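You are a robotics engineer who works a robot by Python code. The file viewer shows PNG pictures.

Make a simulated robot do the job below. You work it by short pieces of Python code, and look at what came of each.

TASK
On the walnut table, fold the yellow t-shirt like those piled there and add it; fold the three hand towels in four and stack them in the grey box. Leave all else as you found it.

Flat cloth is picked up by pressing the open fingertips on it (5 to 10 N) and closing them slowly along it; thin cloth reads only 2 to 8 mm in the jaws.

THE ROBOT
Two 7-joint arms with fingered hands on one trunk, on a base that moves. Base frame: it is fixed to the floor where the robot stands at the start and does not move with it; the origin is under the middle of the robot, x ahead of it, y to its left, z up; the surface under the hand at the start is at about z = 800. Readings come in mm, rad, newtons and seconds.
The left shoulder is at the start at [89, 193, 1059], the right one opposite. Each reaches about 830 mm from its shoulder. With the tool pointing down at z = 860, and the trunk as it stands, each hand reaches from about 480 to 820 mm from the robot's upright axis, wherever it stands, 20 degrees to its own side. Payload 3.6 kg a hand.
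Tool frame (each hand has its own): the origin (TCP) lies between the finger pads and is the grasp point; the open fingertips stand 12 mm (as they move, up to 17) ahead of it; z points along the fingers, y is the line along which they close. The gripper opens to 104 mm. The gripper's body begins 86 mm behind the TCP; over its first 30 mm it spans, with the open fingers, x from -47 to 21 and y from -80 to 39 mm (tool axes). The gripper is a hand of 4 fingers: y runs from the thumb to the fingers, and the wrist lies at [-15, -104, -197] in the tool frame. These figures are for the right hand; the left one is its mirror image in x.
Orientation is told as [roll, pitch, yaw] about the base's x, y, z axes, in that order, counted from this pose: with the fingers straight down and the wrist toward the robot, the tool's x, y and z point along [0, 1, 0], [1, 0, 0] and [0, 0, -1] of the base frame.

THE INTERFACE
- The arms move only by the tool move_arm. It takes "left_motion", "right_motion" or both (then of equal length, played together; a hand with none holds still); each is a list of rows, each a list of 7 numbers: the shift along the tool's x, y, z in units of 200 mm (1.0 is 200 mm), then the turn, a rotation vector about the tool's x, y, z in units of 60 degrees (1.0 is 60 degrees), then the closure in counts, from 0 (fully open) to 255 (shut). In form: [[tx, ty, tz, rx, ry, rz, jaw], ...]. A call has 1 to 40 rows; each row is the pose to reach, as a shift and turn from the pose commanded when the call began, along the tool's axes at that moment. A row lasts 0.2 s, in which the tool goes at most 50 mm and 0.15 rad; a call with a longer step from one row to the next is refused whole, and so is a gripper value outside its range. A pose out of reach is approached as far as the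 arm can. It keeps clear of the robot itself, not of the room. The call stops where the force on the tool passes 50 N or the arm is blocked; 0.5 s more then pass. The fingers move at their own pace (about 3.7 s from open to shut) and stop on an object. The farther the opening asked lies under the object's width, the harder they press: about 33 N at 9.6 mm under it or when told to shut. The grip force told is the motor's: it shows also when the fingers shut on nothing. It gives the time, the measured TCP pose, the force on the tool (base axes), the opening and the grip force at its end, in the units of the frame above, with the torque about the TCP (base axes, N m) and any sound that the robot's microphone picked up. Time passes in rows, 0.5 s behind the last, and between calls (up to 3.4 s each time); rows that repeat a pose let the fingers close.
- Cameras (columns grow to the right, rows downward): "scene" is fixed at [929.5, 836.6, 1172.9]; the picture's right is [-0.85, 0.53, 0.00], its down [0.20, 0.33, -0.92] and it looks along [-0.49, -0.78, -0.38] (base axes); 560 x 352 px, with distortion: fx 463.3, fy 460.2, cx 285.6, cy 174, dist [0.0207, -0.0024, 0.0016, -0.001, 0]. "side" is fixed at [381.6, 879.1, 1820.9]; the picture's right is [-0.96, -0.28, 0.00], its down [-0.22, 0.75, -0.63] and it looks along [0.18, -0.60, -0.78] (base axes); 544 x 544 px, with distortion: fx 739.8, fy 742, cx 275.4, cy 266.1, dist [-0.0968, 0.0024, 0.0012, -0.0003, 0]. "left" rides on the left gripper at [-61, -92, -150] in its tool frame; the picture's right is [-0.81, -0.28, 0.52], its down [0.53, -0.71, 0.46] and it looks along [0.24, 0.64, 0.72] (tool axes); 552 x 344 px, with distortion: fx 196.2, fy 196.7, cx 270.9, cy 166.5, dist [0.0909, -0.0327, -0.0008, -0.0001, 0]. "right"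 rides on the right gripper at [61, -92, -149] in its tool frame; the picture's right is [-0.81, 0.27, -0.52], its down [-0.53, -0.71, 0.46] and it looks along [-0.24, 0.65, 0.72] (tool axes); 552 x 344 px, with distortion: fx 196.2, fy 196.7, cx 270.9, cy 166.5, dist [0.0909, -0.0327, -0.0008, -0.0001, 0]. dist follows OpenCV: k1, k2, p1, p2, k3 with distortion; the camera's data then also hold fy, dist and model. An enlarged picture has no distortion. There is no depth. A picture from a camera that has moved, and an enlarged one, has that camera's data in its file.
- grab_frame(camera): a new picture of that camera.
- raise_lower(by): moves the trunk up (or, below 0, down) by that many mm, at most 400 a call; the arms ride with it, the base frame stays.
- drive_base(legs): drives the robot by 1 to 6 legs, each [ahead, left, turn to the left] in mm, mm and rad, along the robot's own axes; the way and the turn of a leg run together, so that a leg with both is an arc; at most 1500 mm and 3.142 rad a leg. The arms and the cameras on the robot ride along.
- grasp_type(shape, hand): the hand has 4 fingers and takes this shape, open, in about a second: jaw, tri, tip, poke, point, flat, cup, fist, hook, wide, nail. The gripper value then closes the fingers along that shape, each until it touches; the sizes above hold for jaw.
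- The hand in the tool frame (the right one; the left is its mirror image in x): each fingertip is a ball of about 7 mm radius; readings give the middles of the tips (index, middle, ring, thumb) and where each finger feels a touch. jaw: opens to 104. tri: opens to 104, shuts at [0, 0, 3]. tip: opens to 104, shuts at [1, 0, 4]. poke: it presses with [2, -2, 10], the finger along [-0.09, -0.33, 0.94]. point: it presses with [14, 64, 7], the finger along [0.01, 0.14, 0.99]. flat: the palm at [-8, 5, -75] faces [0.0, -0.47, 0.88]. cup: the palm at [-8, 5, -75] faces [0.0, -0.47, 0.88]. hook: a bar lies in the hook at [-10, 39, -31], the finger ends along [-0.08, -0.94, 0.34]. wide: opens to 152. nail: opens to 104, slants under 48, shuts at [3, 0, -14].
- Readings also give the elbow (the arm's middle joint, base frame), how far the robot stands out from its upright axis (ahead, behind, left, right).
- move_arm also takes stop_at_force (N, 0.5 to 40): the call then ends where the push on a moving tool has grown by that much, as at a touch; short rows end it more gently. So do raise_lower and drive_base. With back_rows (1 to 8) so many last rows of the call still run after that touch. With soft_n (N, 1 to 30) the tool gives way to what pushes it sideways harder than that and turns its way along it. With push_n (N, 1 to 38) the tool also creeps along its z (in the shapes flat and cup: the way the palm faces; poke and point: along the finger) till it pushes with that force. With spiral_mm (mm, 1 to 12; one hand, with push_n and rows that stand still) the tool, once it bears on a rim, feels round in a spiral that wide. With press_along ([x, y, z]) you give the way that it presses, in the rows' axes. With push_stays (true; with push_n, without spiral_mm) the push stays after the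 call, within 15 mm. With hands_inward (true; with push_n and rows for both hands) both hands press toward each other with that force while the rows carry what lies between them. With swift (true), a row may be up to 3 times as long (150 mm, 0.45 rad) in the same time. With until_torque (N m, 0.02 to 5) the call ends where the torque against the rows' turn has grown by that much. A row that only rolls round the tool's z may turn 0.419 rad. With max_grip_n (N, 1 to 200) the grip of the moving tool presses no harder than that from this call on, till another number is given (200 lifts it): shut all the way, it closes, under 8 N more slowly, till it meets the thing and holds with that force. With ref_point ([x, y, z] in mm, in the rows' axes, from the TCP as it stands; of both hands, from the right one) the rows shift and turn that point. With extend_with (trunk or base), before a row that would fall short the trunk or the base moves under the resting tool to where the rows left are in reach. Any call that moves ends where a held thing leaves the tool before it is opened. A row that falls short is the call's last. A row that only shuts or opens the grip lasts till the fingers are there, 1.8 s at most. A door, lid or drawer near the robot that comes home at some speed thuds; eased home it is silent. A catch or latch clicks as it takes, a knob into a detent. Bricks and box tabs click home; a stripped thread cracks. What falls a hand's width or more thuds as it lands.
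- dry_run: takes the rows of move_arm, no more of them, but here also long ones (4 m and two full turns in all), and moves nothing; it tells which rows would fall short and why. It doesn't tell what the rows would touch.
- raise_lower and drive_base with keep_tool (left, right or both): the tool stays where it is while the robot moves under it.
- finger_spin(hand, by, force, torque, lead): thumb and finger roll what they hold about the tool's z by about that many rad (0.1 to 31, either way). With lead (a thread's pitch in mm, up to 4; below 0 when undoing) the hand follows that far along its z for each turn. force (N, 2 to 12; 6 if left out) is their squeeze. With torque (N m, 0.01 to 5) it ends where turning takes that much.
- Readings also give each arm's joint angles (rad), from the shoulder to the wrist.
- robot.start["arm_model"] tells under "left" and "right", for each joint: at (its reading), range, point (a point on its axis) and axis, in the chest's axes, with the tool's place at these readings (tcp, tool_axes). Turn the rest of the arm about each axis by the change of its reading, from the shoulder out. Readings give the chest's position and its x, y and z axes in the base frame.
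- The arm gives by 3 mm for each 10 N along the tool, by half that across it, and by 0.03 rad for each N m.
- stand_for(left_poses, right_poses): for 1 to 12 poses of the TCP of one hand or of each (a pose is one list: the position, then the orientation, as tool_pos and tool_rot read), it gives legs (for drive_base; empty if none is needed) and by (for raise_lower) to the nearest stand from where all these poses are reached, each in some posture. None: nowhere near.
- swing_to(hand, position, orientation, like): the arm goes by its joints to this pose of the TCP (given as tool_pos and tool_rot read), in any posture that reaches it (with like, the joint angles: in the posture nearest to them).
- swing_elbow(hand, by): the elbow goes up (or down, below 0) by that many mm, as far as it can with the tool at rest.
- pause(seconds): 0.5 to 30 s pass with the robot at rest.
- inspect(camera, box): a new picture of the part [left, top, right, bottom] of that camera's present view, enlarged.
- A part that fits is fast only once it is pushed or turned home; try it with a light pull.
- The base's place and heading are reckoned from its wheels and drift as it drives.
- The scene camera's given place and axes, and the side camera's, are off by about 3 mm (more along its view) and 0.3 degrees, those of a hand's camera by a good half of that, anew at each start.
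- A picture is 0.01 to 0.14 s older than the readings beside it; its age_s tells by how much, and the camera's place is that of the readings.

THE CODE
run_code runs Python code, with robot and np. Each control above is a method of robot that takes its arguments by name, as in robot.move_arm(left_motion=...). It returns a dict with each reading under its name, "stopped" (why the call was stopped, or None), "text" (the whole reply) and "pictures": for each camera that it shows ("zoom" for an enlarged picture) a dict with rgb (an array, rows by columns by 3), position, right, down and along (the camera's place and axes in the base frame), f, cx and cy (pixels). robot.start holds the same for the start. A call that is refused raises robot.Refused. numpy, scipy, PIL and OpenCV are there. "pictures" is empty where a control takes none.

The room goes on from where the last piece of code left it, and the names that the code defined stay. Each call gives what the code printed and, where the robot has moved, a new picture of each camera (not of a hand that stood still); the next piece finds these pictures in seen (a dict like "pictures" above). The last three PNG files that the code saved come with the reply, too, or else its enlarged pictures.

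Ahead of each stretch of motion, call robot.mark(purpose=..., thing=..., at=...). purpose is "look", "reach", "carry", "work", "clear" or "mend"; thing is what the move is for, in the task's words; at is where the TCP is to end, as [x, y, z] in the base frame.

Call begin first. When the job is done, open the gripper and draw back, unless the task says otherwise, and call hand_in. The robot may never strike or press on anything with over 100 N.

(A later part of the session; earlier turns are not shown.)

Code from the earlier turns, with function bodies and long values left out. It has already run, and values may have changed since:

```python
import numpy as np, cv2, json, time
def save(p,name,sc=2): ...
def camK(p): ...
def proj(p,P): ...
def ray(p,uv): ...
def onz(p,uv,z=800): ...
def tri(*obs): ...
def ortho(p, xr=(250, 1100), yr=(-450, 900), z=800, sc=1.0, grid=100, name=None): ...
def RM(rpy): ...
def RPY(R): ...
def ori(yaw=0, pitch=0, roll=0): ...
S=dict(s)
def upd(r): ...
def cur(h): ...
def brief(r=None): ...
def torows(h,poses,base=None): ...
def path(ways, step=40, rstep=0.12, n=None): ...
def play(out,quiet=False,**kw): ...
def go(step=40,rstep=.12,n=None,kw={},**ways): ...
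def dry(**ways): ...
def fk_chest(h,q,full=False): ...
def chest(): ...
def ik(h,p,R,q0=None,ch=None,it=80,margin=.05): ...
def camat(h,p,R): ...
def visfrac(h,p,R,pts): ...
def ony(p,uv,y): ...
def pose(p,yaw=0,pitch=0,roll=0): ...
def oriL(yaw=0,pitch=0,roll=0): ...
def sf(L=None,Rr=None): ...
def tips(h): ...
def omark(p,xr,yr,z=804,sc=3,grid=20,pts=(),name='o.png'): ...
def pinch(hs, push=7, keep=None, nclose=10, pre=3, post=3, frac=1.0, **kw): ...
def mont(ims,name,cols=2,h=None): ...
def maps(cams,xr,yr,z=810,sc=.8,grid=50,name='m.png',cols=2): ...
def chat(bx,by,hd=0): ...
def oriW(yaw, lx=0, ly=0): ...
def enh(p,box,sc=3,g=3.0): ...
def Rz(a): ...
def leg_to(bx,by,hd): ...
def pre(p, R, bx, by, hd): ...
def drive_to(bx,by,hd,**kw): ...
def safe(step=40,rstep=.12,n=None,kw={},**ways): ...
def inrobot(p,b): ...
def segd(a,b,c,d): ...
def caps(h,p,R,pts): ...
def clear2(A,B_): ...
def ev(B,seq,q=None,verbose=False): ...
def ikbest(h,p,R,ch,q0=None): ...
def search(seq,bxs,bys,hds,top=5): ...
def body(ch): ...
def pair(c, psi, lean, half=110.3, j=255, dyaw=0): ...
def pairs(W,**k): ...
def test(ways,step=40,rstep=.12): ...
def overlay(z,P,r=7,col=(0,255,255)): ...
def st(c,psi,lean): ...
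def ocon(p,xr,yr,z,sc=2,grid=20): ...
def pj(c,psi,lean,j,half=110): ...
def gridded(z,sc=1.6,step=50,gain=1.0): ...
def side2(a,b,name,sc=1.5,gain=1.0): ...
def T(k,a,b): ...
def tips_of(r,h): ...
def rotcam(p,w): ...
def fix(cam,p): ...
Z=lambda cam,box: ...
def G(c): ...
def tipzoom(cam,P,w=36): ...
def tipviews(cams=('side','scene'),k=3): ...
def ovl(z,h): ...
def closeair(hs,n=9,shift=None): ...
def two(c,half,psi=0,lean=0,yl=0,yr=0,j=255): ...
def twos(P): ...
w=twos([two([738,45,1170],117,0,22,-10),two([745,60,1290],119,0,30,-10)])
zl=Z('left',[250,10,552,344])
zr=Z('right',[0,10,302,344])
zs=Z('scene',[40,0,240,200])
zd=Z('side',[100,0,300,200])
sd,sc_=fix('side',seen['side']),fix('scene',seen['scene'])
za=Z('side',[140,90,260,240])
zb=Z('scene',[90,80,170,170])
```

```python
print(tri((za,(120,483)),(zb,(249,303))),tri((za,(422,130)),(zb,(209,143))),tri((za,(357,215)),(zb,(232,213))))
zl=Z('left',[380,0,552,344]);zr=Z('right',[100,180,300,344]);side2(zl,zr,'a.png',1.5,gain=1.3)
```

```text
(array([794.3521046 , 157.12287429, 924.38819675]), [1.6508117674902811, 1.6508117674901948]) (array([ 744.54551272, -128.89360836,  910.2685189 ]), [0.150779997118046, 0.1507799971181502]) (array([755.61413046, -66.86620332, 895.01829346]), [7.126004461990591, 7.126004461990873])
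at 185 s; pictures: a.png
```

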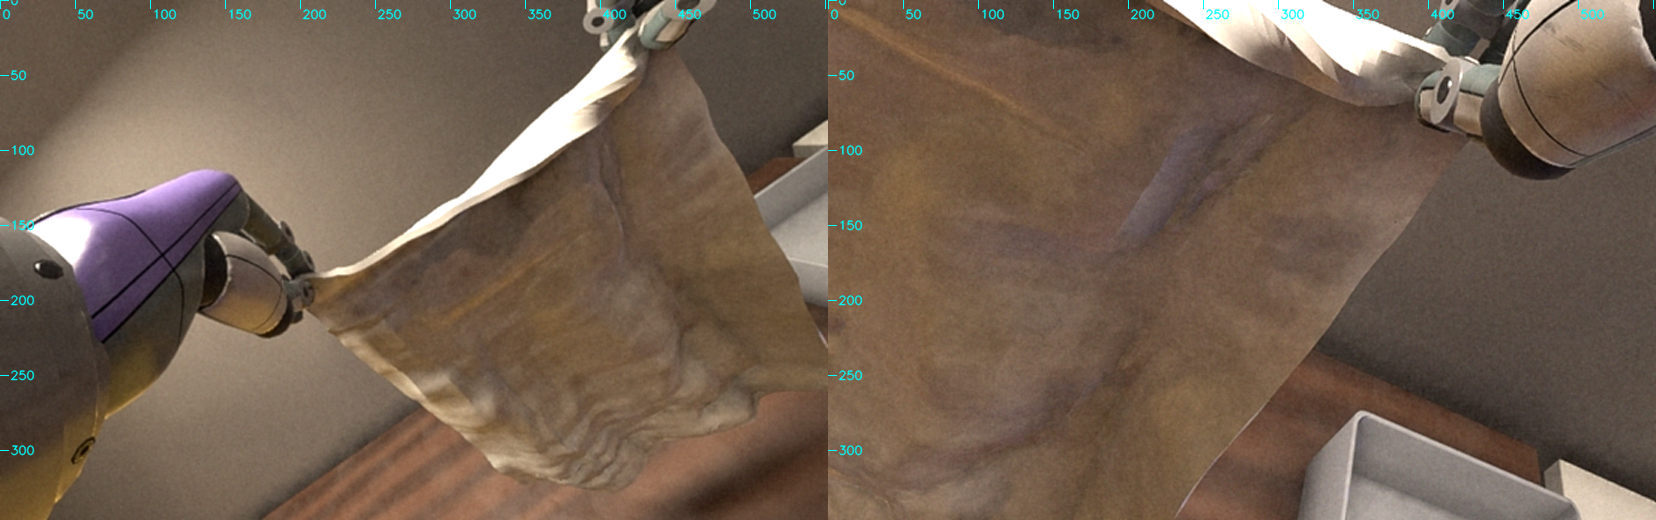

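```python
robot.mark(purpose='work',thing='white hand towel',at=[760,100,1215])
safe(**twos([two([760,100,1215],127,0,24,-10)]),step=15);brief()
zl=Z('left',[250,10,552,344]);zr=Z('right',[0,10,302,344]);zs=Z('scene',[40,50,240,250]);zd=Z('side',[100,70,300,290]);mont([zl,zr,zs,zd],'m.png')
```

```text
t 186.6 stopped None base [107.3, -47.6, 0.003] trunk [-288.0, 248.0]
  left [759.7, 226.1, 1214.1] [4.1, -23.8, -11.1] F [-0.1, -3.5, -0.5] w 0.7 g 32.2 elb [405.0, 363.0, 1153.0]
  right [760.1, -25.4, 1214.2] [0.3, -24.1, 0.0] F [0.4, 3.3, 0.1] w 0.7 g 33.1 elb [473.0, -265.0, 1205.0]
at 187 s; pictures: scene, right, left, side, m.png
```

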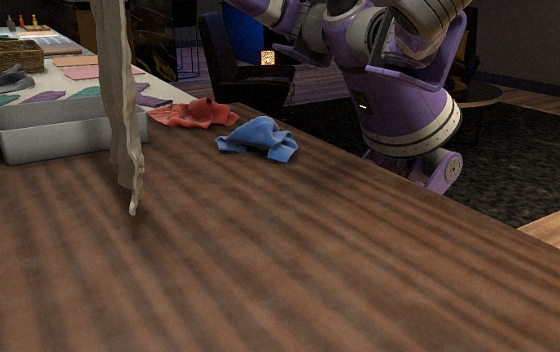

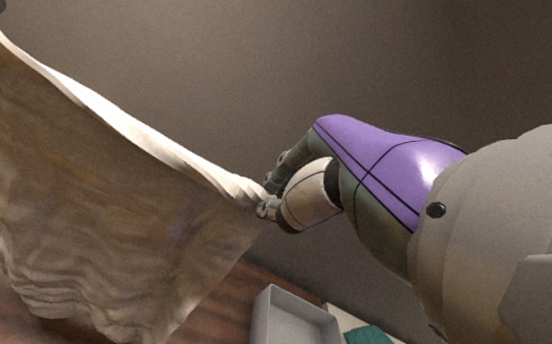

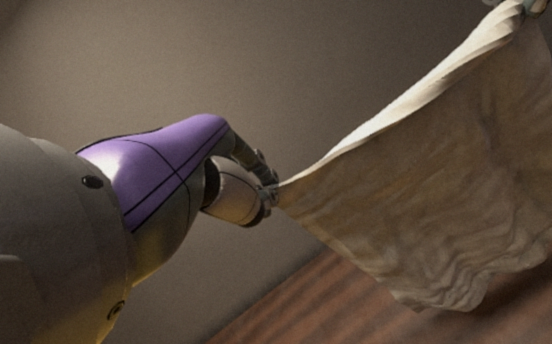

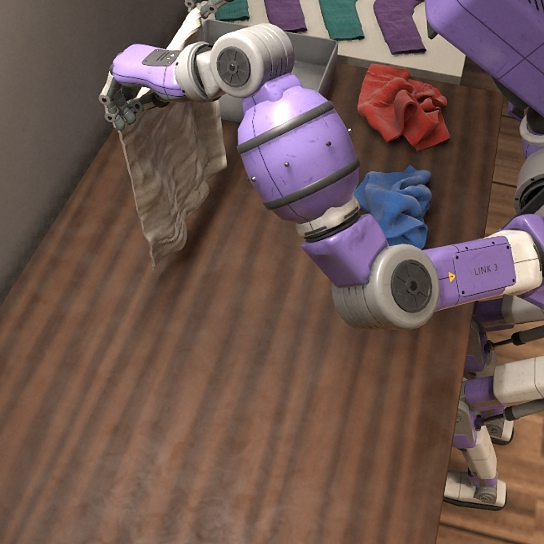

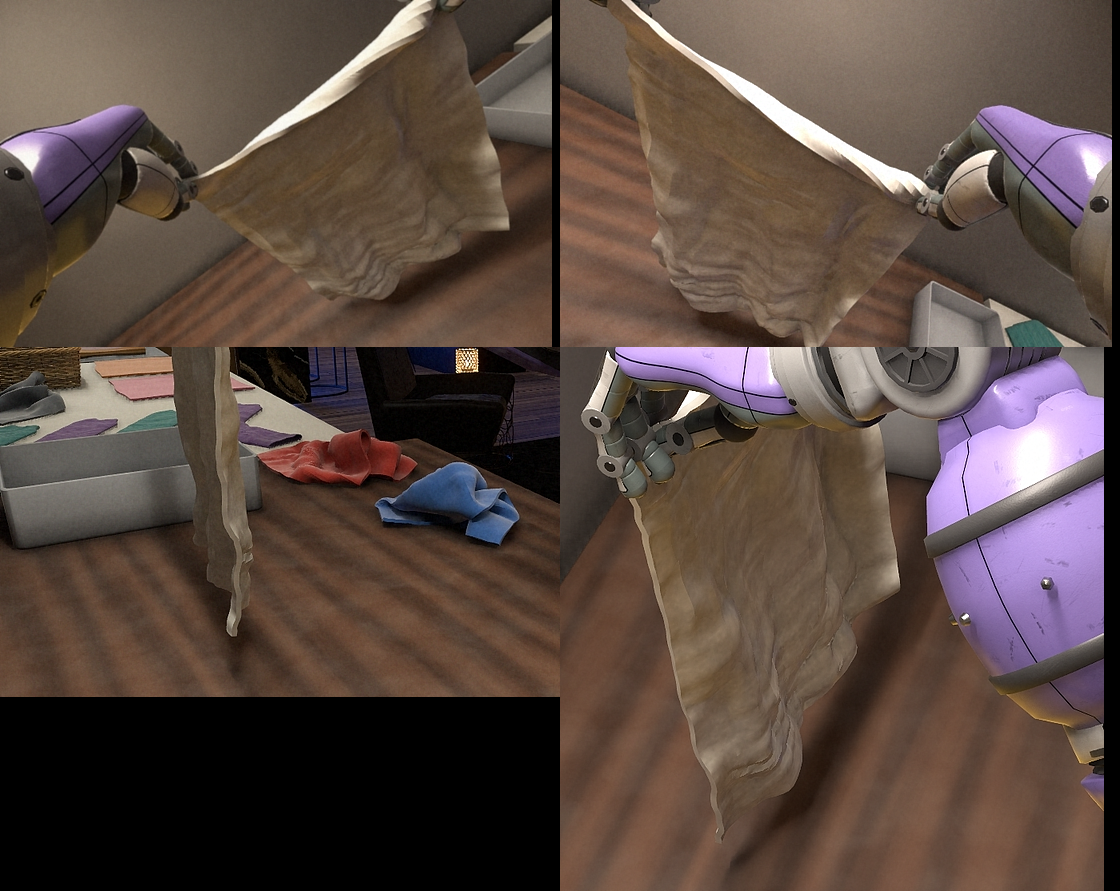

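```python
w=twos([two([803,105,1200],124,0,24,-10),two([790,105,1165],124,0,22,-10),two([700,105,1070],124,0,12,-10),two([612,105,985],124,0,8,-10)])
if test(w,22):
    robot.mark(purpose='work',thing='white hand towel',at=[612,105,985])
    safe(**w,step=22);brief()
    zs=Z('scene',[40,120,280,280]);zd=Z('side',[110,170,330,350]);mont([zs,zd],'m.png')
    maps([zd,zs,'left','right'],(550,900),(-120,320),z=804,sc=1.4,name='m2.png')
```

```text
17 ['every row is in reach']
t 191.2 stopped None base [107.3, -47.6, 0.003] trunk [-288.0, 248.0]
  left [611.5, 229.6, 986.3] [1.5, -8.0, -10.0] F [-0.3, -2.8, -0.4] w 0.7 g 33.1 elb [284.0, 449.0, 1073.0]
  right [610.9, -20.7, 986.4] [-0.1, -7.8, -0.1] F [0.2, 2.7, -0.5] w 0.7 g 33.0 elb [491.0, -321.0, 1125.0]
at 192 s; pictures: scene, right, left, side, m.png, m2.png
```

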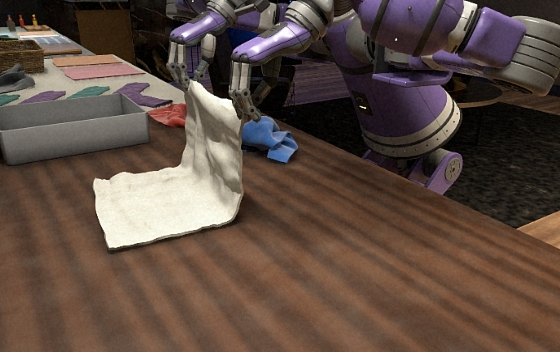

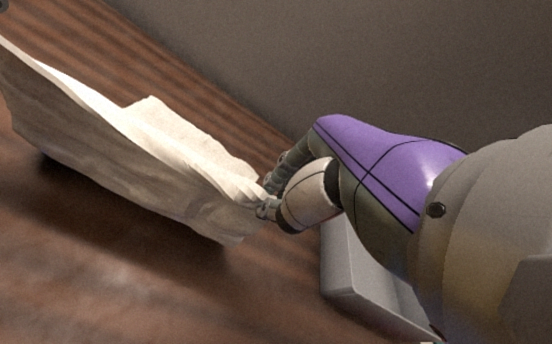

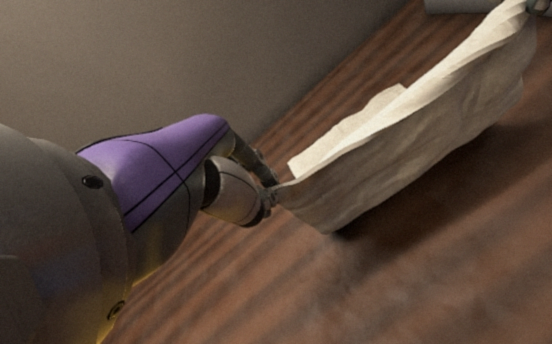

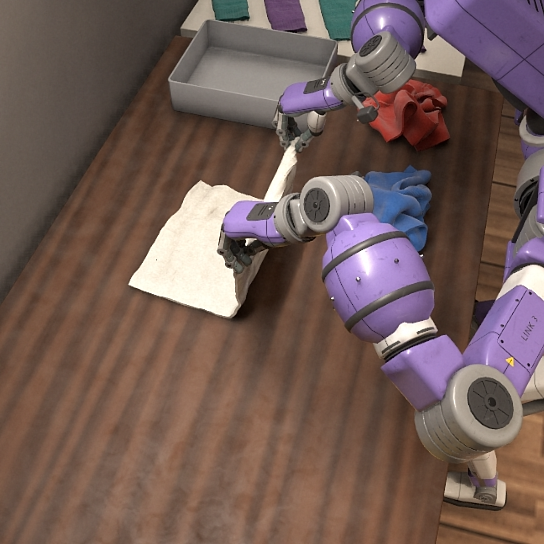

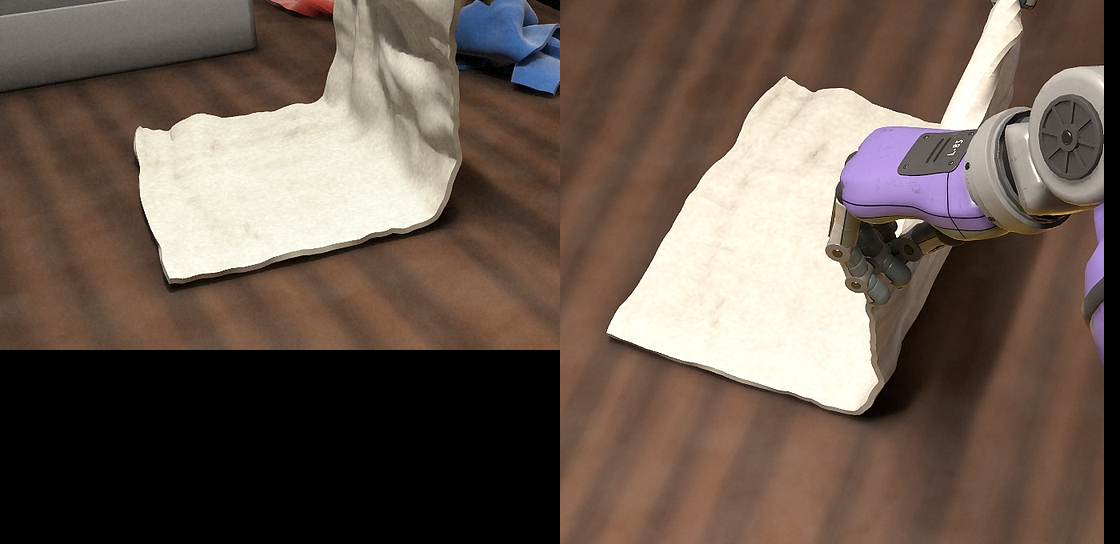

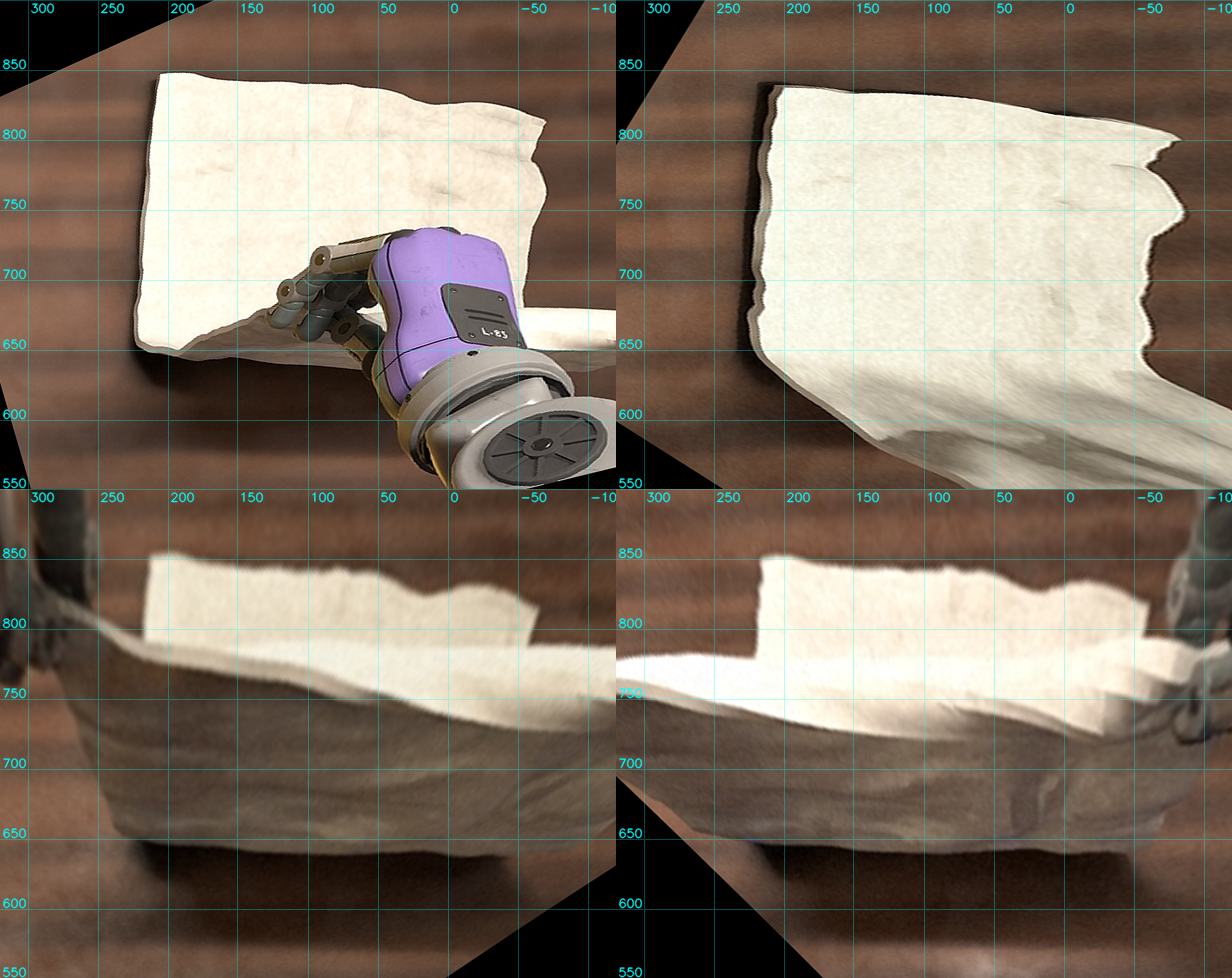

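```python
L=[([650,224,978],oriL(-12,-4),255),([760,208,925],oriL(-18,6),255),([822,199,826],oriL(-22,12),255)]
Rr=[([622,-24,952],oriL(-3,-4),255),([715,-36,905],oriL(-8,8),255),([766,-42,824],oriL(-11,20),255)]
w=dict(left=L,right=Rr)
if test(w,20):
    robot.mark(purpose='work',thing='white hand towel',at=[822,199,826])
    safe(**w,step=20);brief()
    zs=Z('scene',[40,120,280,280]);zd=Z('side',[110,170,330,350]);zl=Z('left',[230,60,552,344]);zr=Z('right',[0,60,322,344]);mont([zs,zd,zl,zr],'m.png')
    maps([zl,zr],(550,900),(-120,320),z=808,sc=1.4,name='m2.png')
```

```text
16 ['every row is in reach']
t 195.3 stopped None base [107.3, -47.6, 0.003] trunk [-288.0, 248.0]
  left [821.2, 199.8, 825.1] [-0.2, 12.1, -21.9] F [-1.2, -1.8, -0.1] w 0.7 g 32.6 elb [483.0, 270.0, 1033.0]
  right [764.9, -42.0, 823.8] [-0.2, 20.1, -10.9] F [0.6, 1.3, 1.0] w 0.9 g 33.4 elb [509.0, -234.0, 1038.0]
at 195 s; pictures: scene, right, left, side, m.png, m2.png
```

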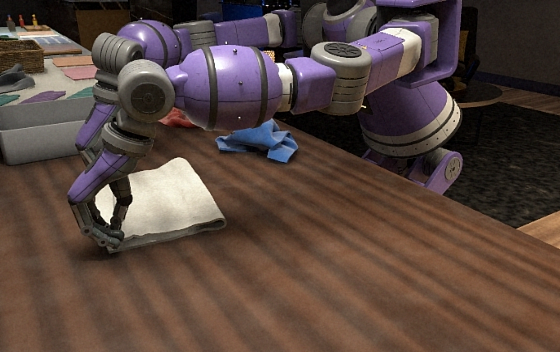

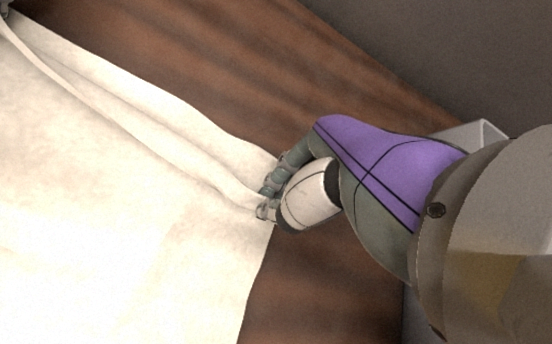

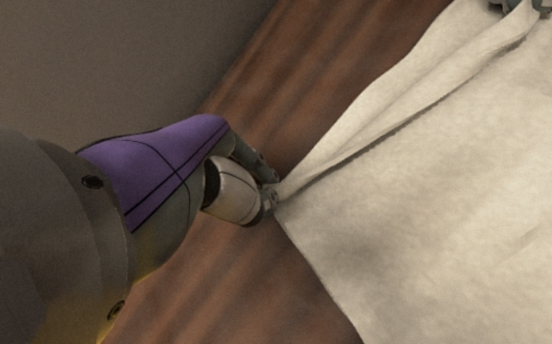

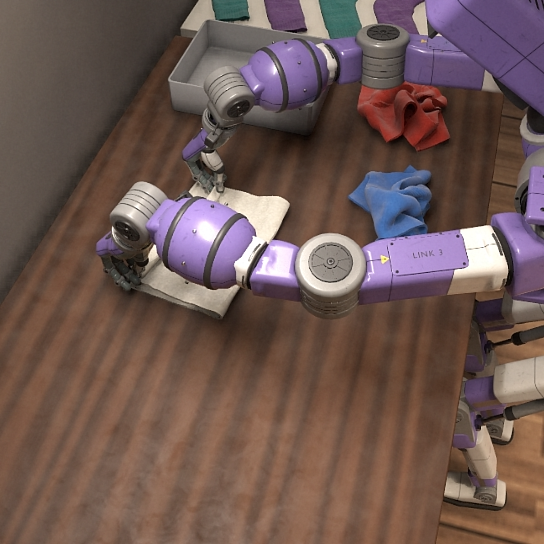

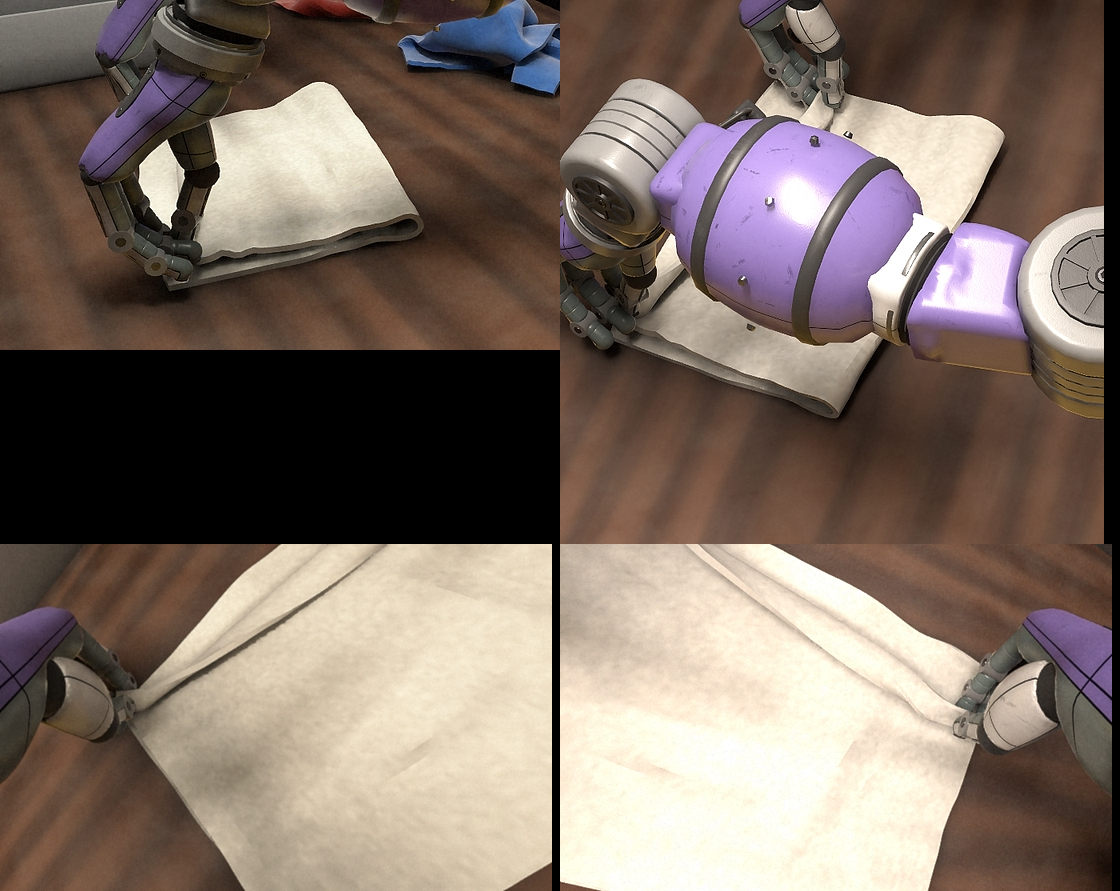

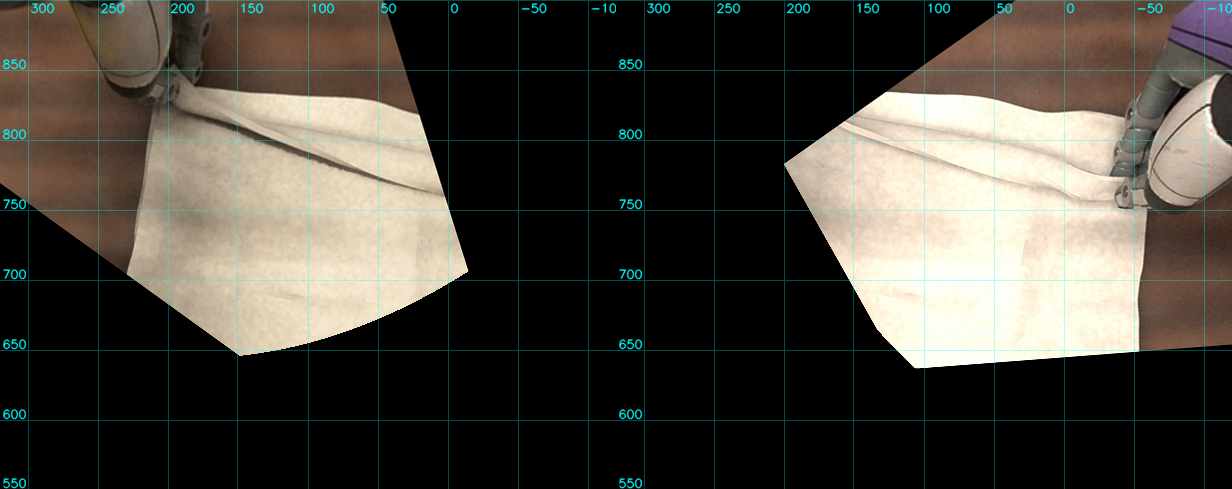

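```python
robot.mark(purpose='clear',thing='white hand towel',at=[820,199,870])
L=[([822,199,827],oriL(-22,12),215),([825,198,834],oriL(-22,10),150),([822,198,865],oriL(-24,5),140)]
Rr=[([769,-42,826],oriL(-11,20),205),([779,-44,832],oriL(-11,16),150),([785,-44,865],oriL(-8,8),140)]
safe(left=L,right=Rr,n=11);brief()
zs=Z('scene',[40,120,280,280]);zd=Z('side',[110,170,330,350]);zl=Z('left',[230,60,552,344]);zr=Z('right',[0,60,322,344]);mont([zs,zd,zl,zr],'m.png')
```

```text
t 198.0 stopped None base [107.3, -47.6, 0.003] trunk [-288.0, 248.0]
  left [822.0, 198.7, 864.2] [0.3, 5.4, -23.9] F [-0.4, -0.4, -0.5] w 46.2 g 0.0 elb [467.0, 305.0, 1042.0]
  right [785.5, -44.8, 865.0] [0.2, 8.0, -8.2] F [0.2, -0.1, 0.1] w 46.0 g 0.0 elb [509.0, -259.0, 1059.0]
at 198 s; pictures: scene, right, left, side, m.png
```

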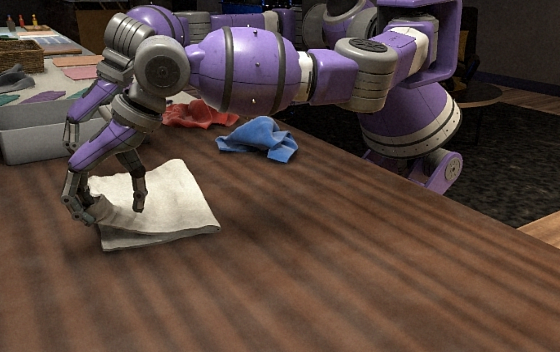

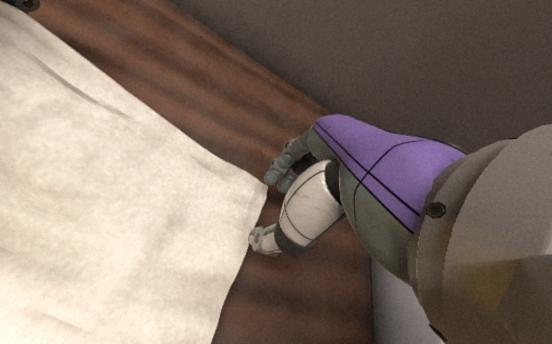

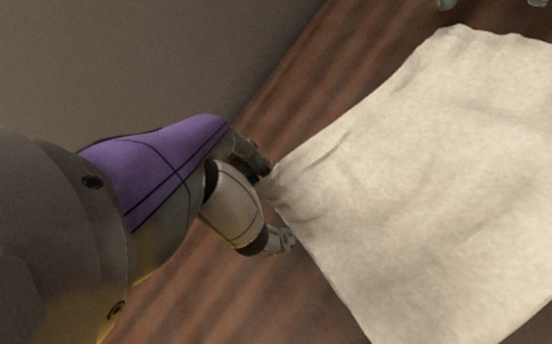

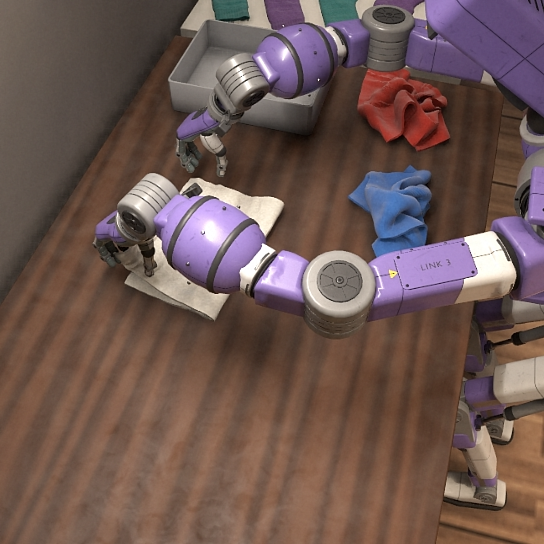

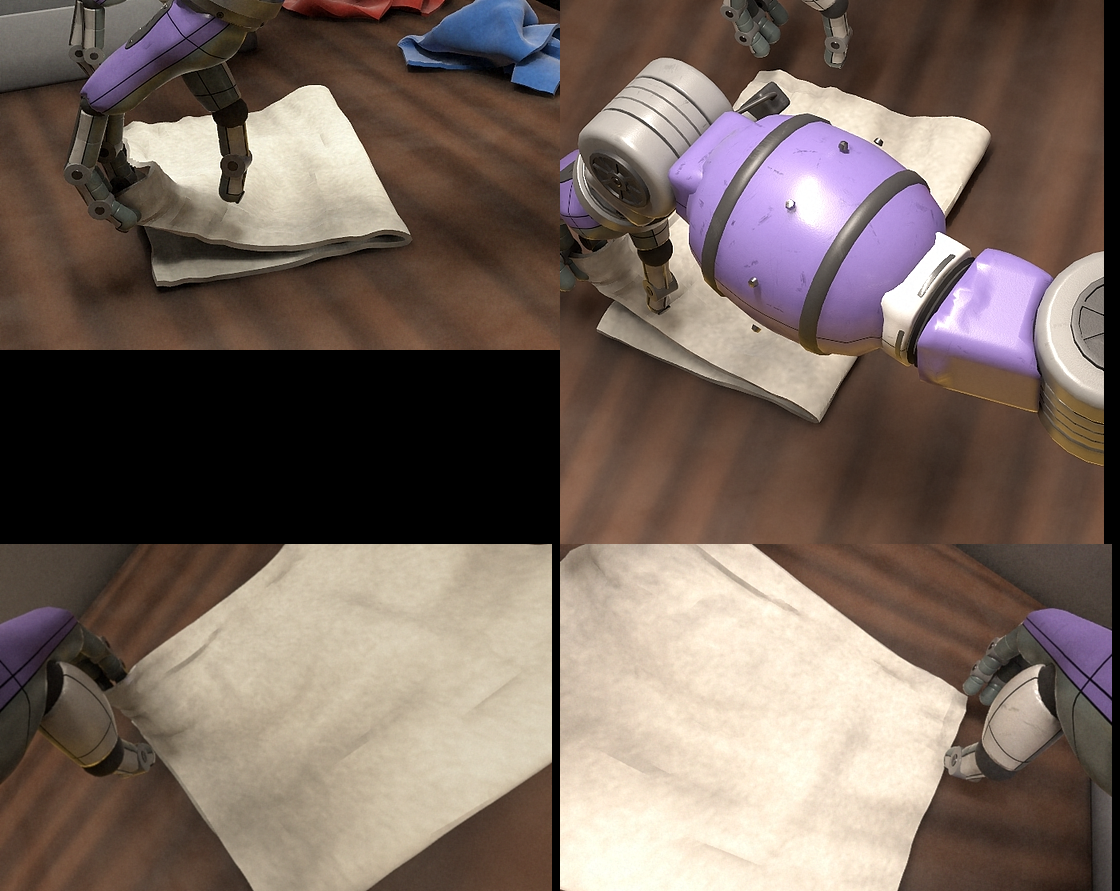

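```python
za=Z('scene',[55,175,135,240]);zb=Z('left',[225,125,315,215]);zc=Z('side',[90,235,160,305]);mont([{'rgb':overlay(za,tips('left'))},{'rgb':overlay(zb,tips('left'))},zc],'m.png');print(S['left_fingertips'],[l for l in S['text'].split('\n') if 'touch' in l])
```

```text
[[-6.6, 30.4, 3.5], [10.7, 30.6, 3.6], [27.6, 29.4, -0.2], [0.3, -31.0, 3.1]] []
at 198 s; pictures: m.png
```

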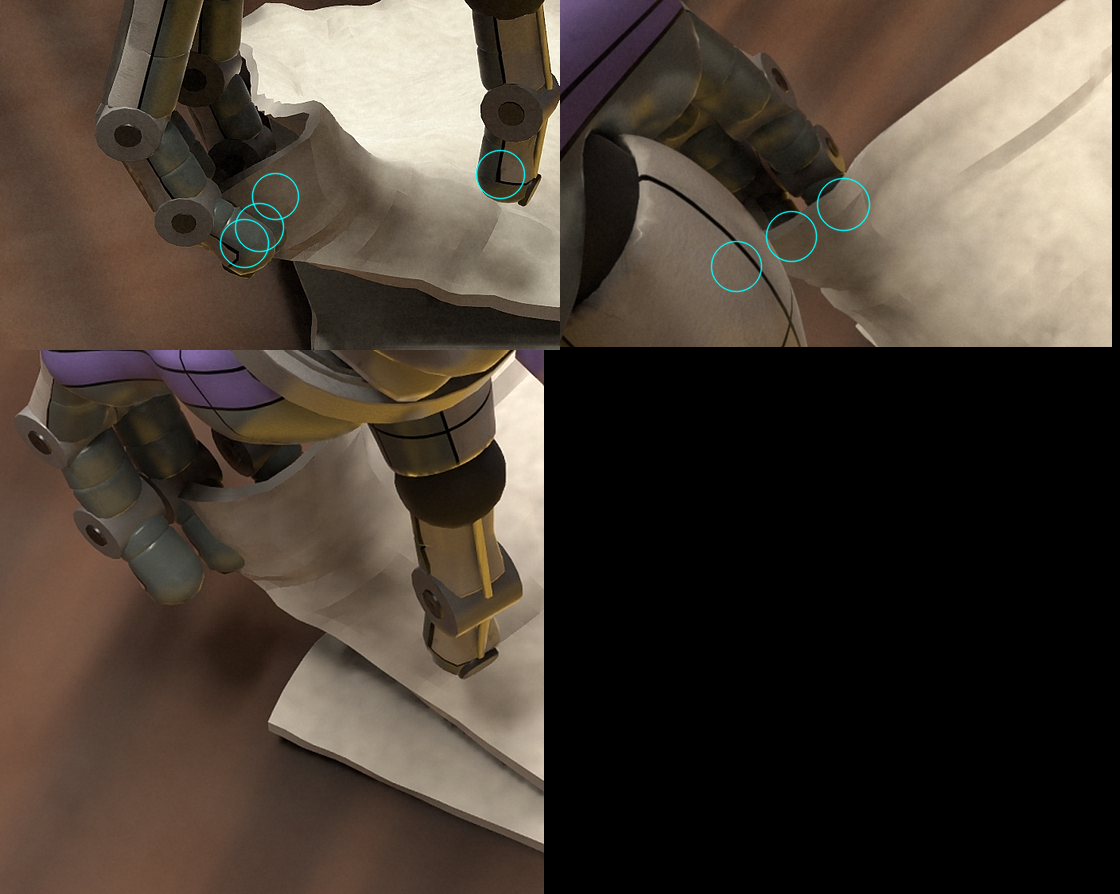

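```python
robot.mark(purpose='clear',thing='white hand towel',at=[835,200,860])
safe(left=[([824,199,852],oriL(-22,-8),120),([832,200,862],oriL(-22,-18),95)],n=7);brief()
za=Z('scene',[55,150,255,275]);zc=Z('side',[90,170,300,330]);mont([za,zc],'m.png')
```

```text
t 199.9 stopped None base [107.3, -47.6, 0.003] trunk [-288.0, 248.0]
  left [831.3, 199.3, 862.3] [-0.3, -18.1, -22.2] F [-0.6, -0.3, -0.7] w 67.4 g 0.1 elb [414.0, 367.0, 1008.0]
  right [785.4, -44.9, 864.4] [0.1, 8.1, -8.2] F [0.2, -0.3, 0.4] w 46.0 g 0.0 elb [509.0, -259.0, 1059.0]
at 200 s; pictures: scene, left, side, m.png
```

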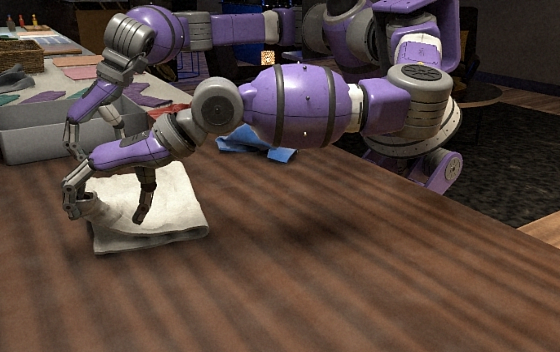

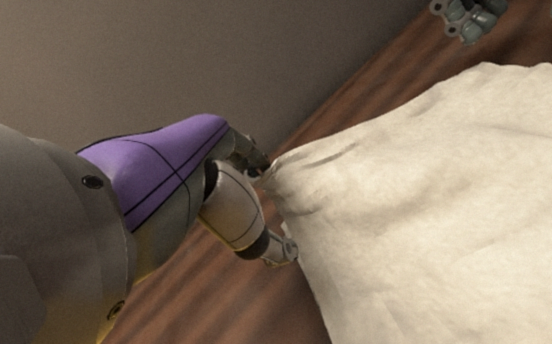

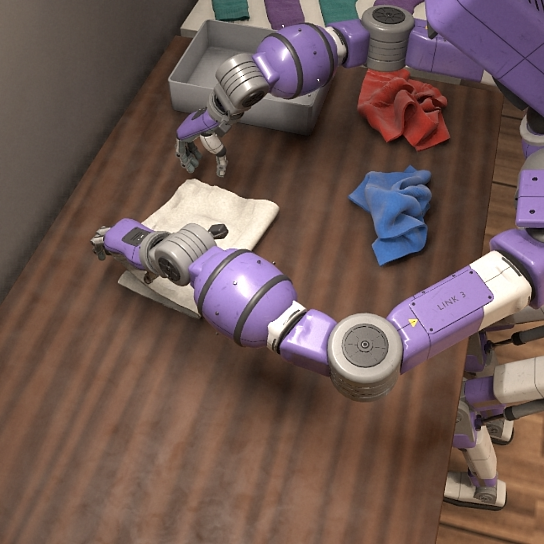

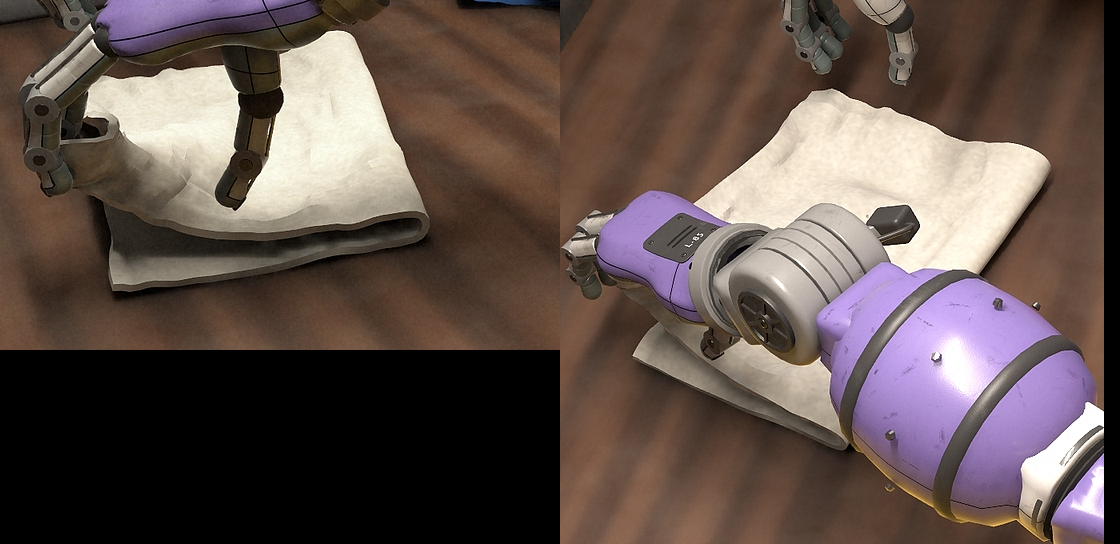

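```python
za=Z('scene',[55,180,115,230]);zb=Z('left',[225,135,300,195]);zc=Z('side',[80,215,135,275]);zd=Z('right',[0,0,90,70]);mont([cv2.convertScaleAbs(z['rgb'],alpha=1.5) for z in(za,zb,zc,zd)],'m.png');print(S['left_fingertips']);print(S['text'])
```

```text
[[-6.1, 43.2, 3.6], [11.1, 40.9, 3.8], [28.0, 40.9, 0.0], [-0.3, -40.7, 3.0]]
time: 199.9
left_tool_pos: [831.3, 199.3, 862.3]
left_tool_rot: [-0.005, -0.316, -0.387]
left_wrist_force: [-0.6, -0.3, -0.7]
left_wrist_torque: [-0.01, -0.08, 0.04]
left_gripper_width: 67.4
left_gripper_force: 0.1
left_shape: jaw
left_fingertips: [[-6.1, 43.2, 3.6], [11.1, 40.9, 3.8], [28.0, 40.9, 0.0], [-0.3, -40.7, 3.0]]
left_joint angles: [1.899, 0.859, -1.253, 1.318, 1.326, -0.665, 0.058]
left_elbow: [414.0, 367.0, 1008.0]
right_tool_pos: [785.4, -44.9, 864.4]
right_tool_rot: [0.002, 0.141, -0.143]
right_wrist_force: [0.2, -0.3, 0.4]
right_wrist_torque: [0.04, 0.05, 0.01]
right_gripper_width: 46.0
right_gripper_force: 0.0
right_shape: jaw
right_fingertips: [[5.7, 29.6, 3.6], [-10.6, 29.5, 4.2], [-28.2, 30.7, -0.1], [0.5, -31.4, 2.5]]
right_joint angles: [2.164, 0.164, -1.494, 1.077, 1.082, -1.382, 1.086]
right_elbow: [509.0, -259.0, 1059.0]
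left joints allow a turn about the tool's z of: [0.873, -2.269]
trunk travel left (down, up): [-288.0, 248.0]
robot x, y, heading: [107.3, -47.6, 0.003]
stands out: [780.0, 290.0, 480.0, 280.0]
chest position: [179.9, -44.3, 1072.0]
chest axes: [[0.8214, 0.0007, -0.5704], [-0.0008, 1.0, 0.0001], [0.5704, 0.0004, 0.8214]]
at 200 s; pictures: m.png
```

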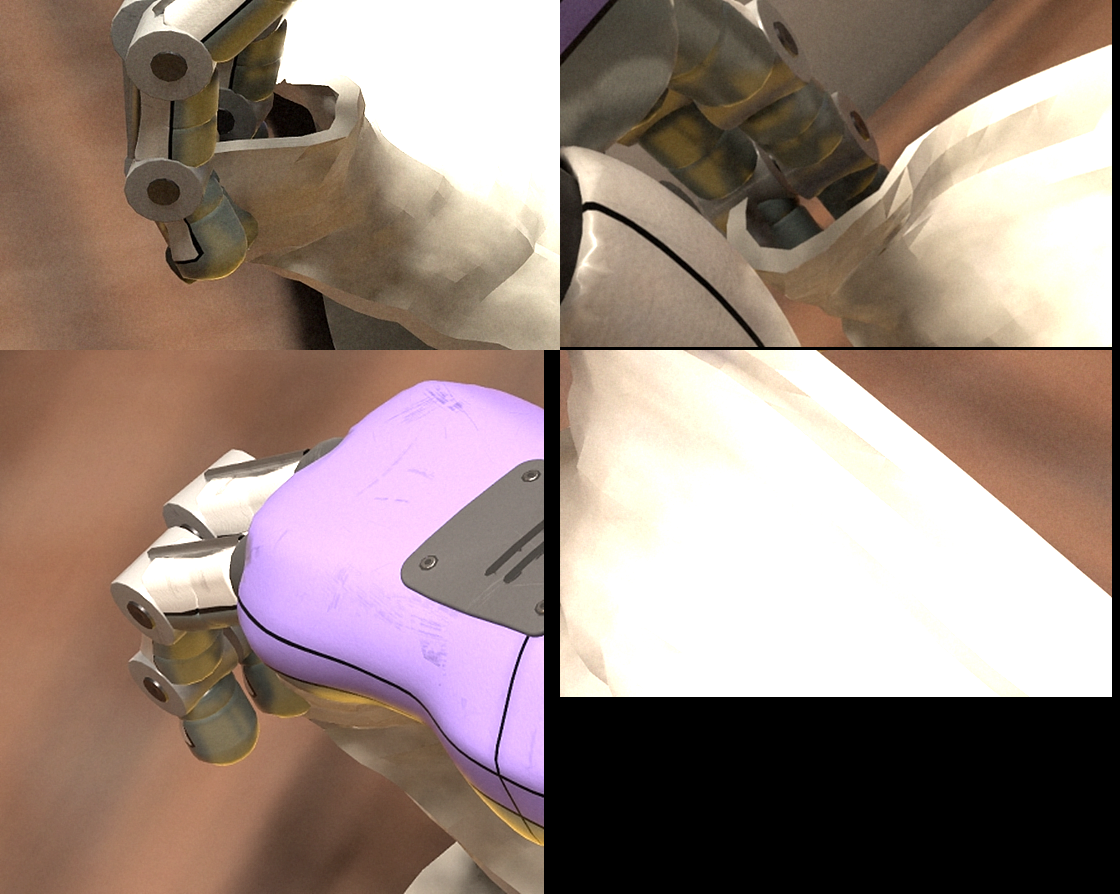

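```python
za=Z('scene',[55,150,255,275]);zc=Z('side',[90,170,300,330])
maps([zc,za,'right'],(600,920),(-100,280),z=808,sc=1.4,grid=20,cols=3)
print(tri((za,(113,290)),(zc,(73,358))),tri((za,(428,225)),(zc,(285,445))),tri((za,(350,33)),(zc,(490,160))))
```

```text
(array([861.09236398, 213.89474606, 809.58236645]), [2.009034100560055, 2.0090341005598353]) (array([699.65158681, 243.69896299, 813.93045355]), [1.723581470237525, 1.7235814702376593]) (array([642.07269931, -28.20820513, 823.6593357 ]), [0.7098856371239379, 0.7098856371240633])
at 200 s; pictures: m.png
```

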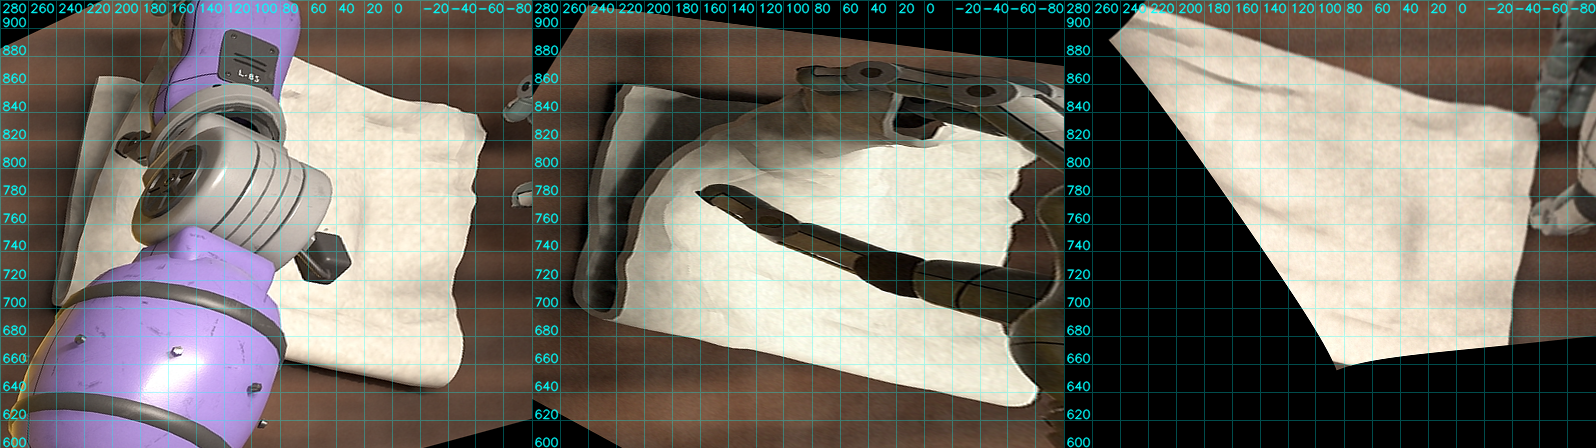

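```python
robot.mark(purpose='mend',thing='white hand towel',at=[805,165,935])
safe(left=[([845,195,875],oriL(-22,-10),190),([835,185,900],oriL(-24,-4),255),([808,165,935],oriL(-25,0),255)],n=14);brief()
za=Z('scene',[55,130,255,255]);zc=Z('side',[130,150,300,290]);zr=Z('right',[80,60,330,300]);zl=Z('left',[330,0,552,200]);mont([za,zc,zr,zl],'m.png')
```

```text
t 203.5 stopped None base [107.3, -47.6, 0.003] trunk [-288.0, 248.0]
  left [808.5, 165.7, 935.0] [0.2, 0.0, -25.1] F [-0.1, 0.0, -0.2] w 0.0 g 33.1 elb [457.0, 322.0, 1063.1]
  right [785.4, -44.7, 864.6] [0.1, 8.1, -8.2] F [0.2, -0.2, 0.3] w 46.0 g 0.1 elb [509.0, -259.0, 1059.0]
at 204 s; pictures: scene, left, side, m.png
```

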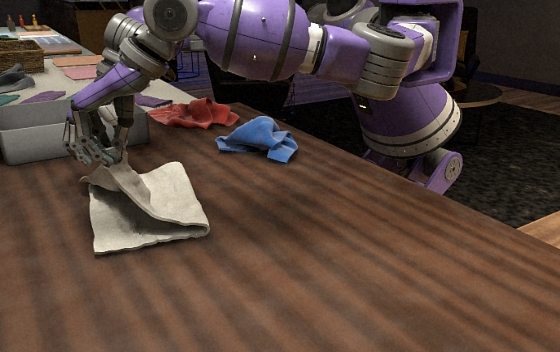

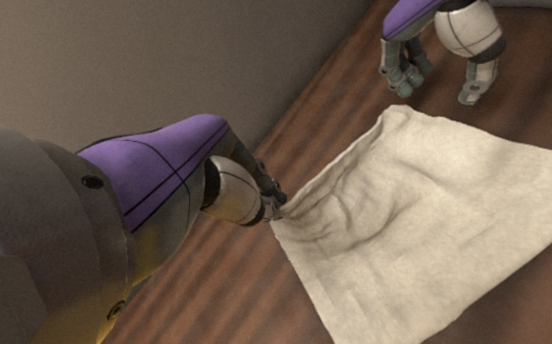

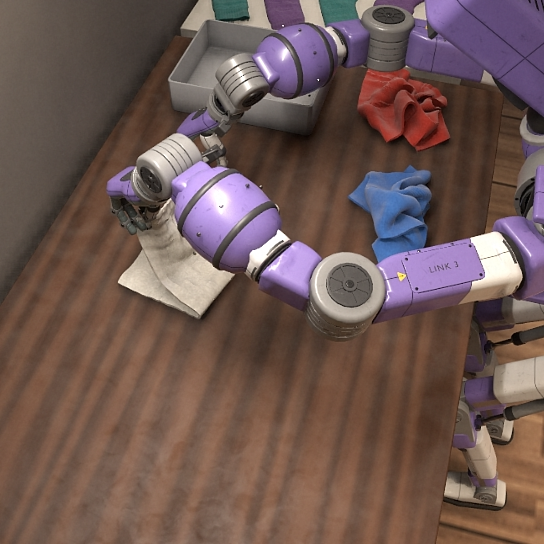

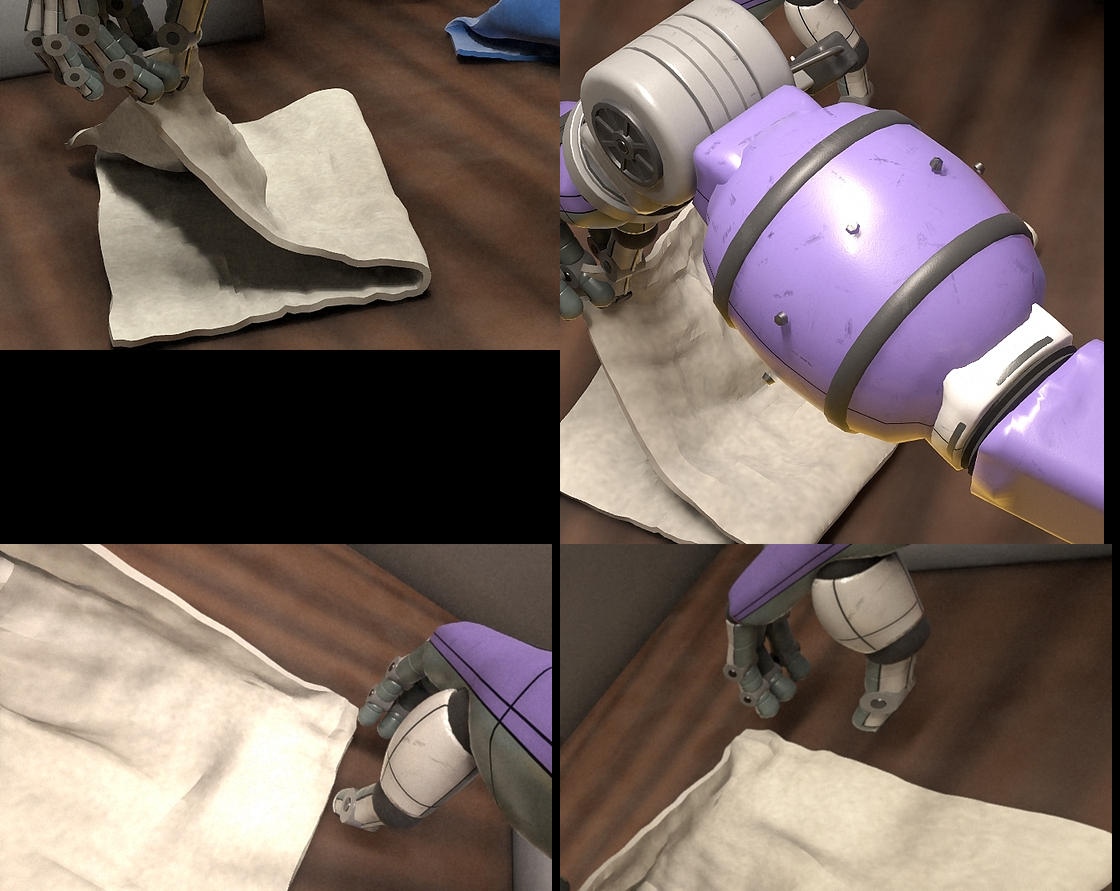

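```python
zr=Z('right',[170,110,290,220]);zl=Z('left',[335,85,445,165]);za=Z('scene',[65,150,125,200])
mont([gridded(zr,1.3),gridded(zl,1.3),gridded(za,1.3)],'m.png')
```

```text
at 204 s; pictures: m.png
```

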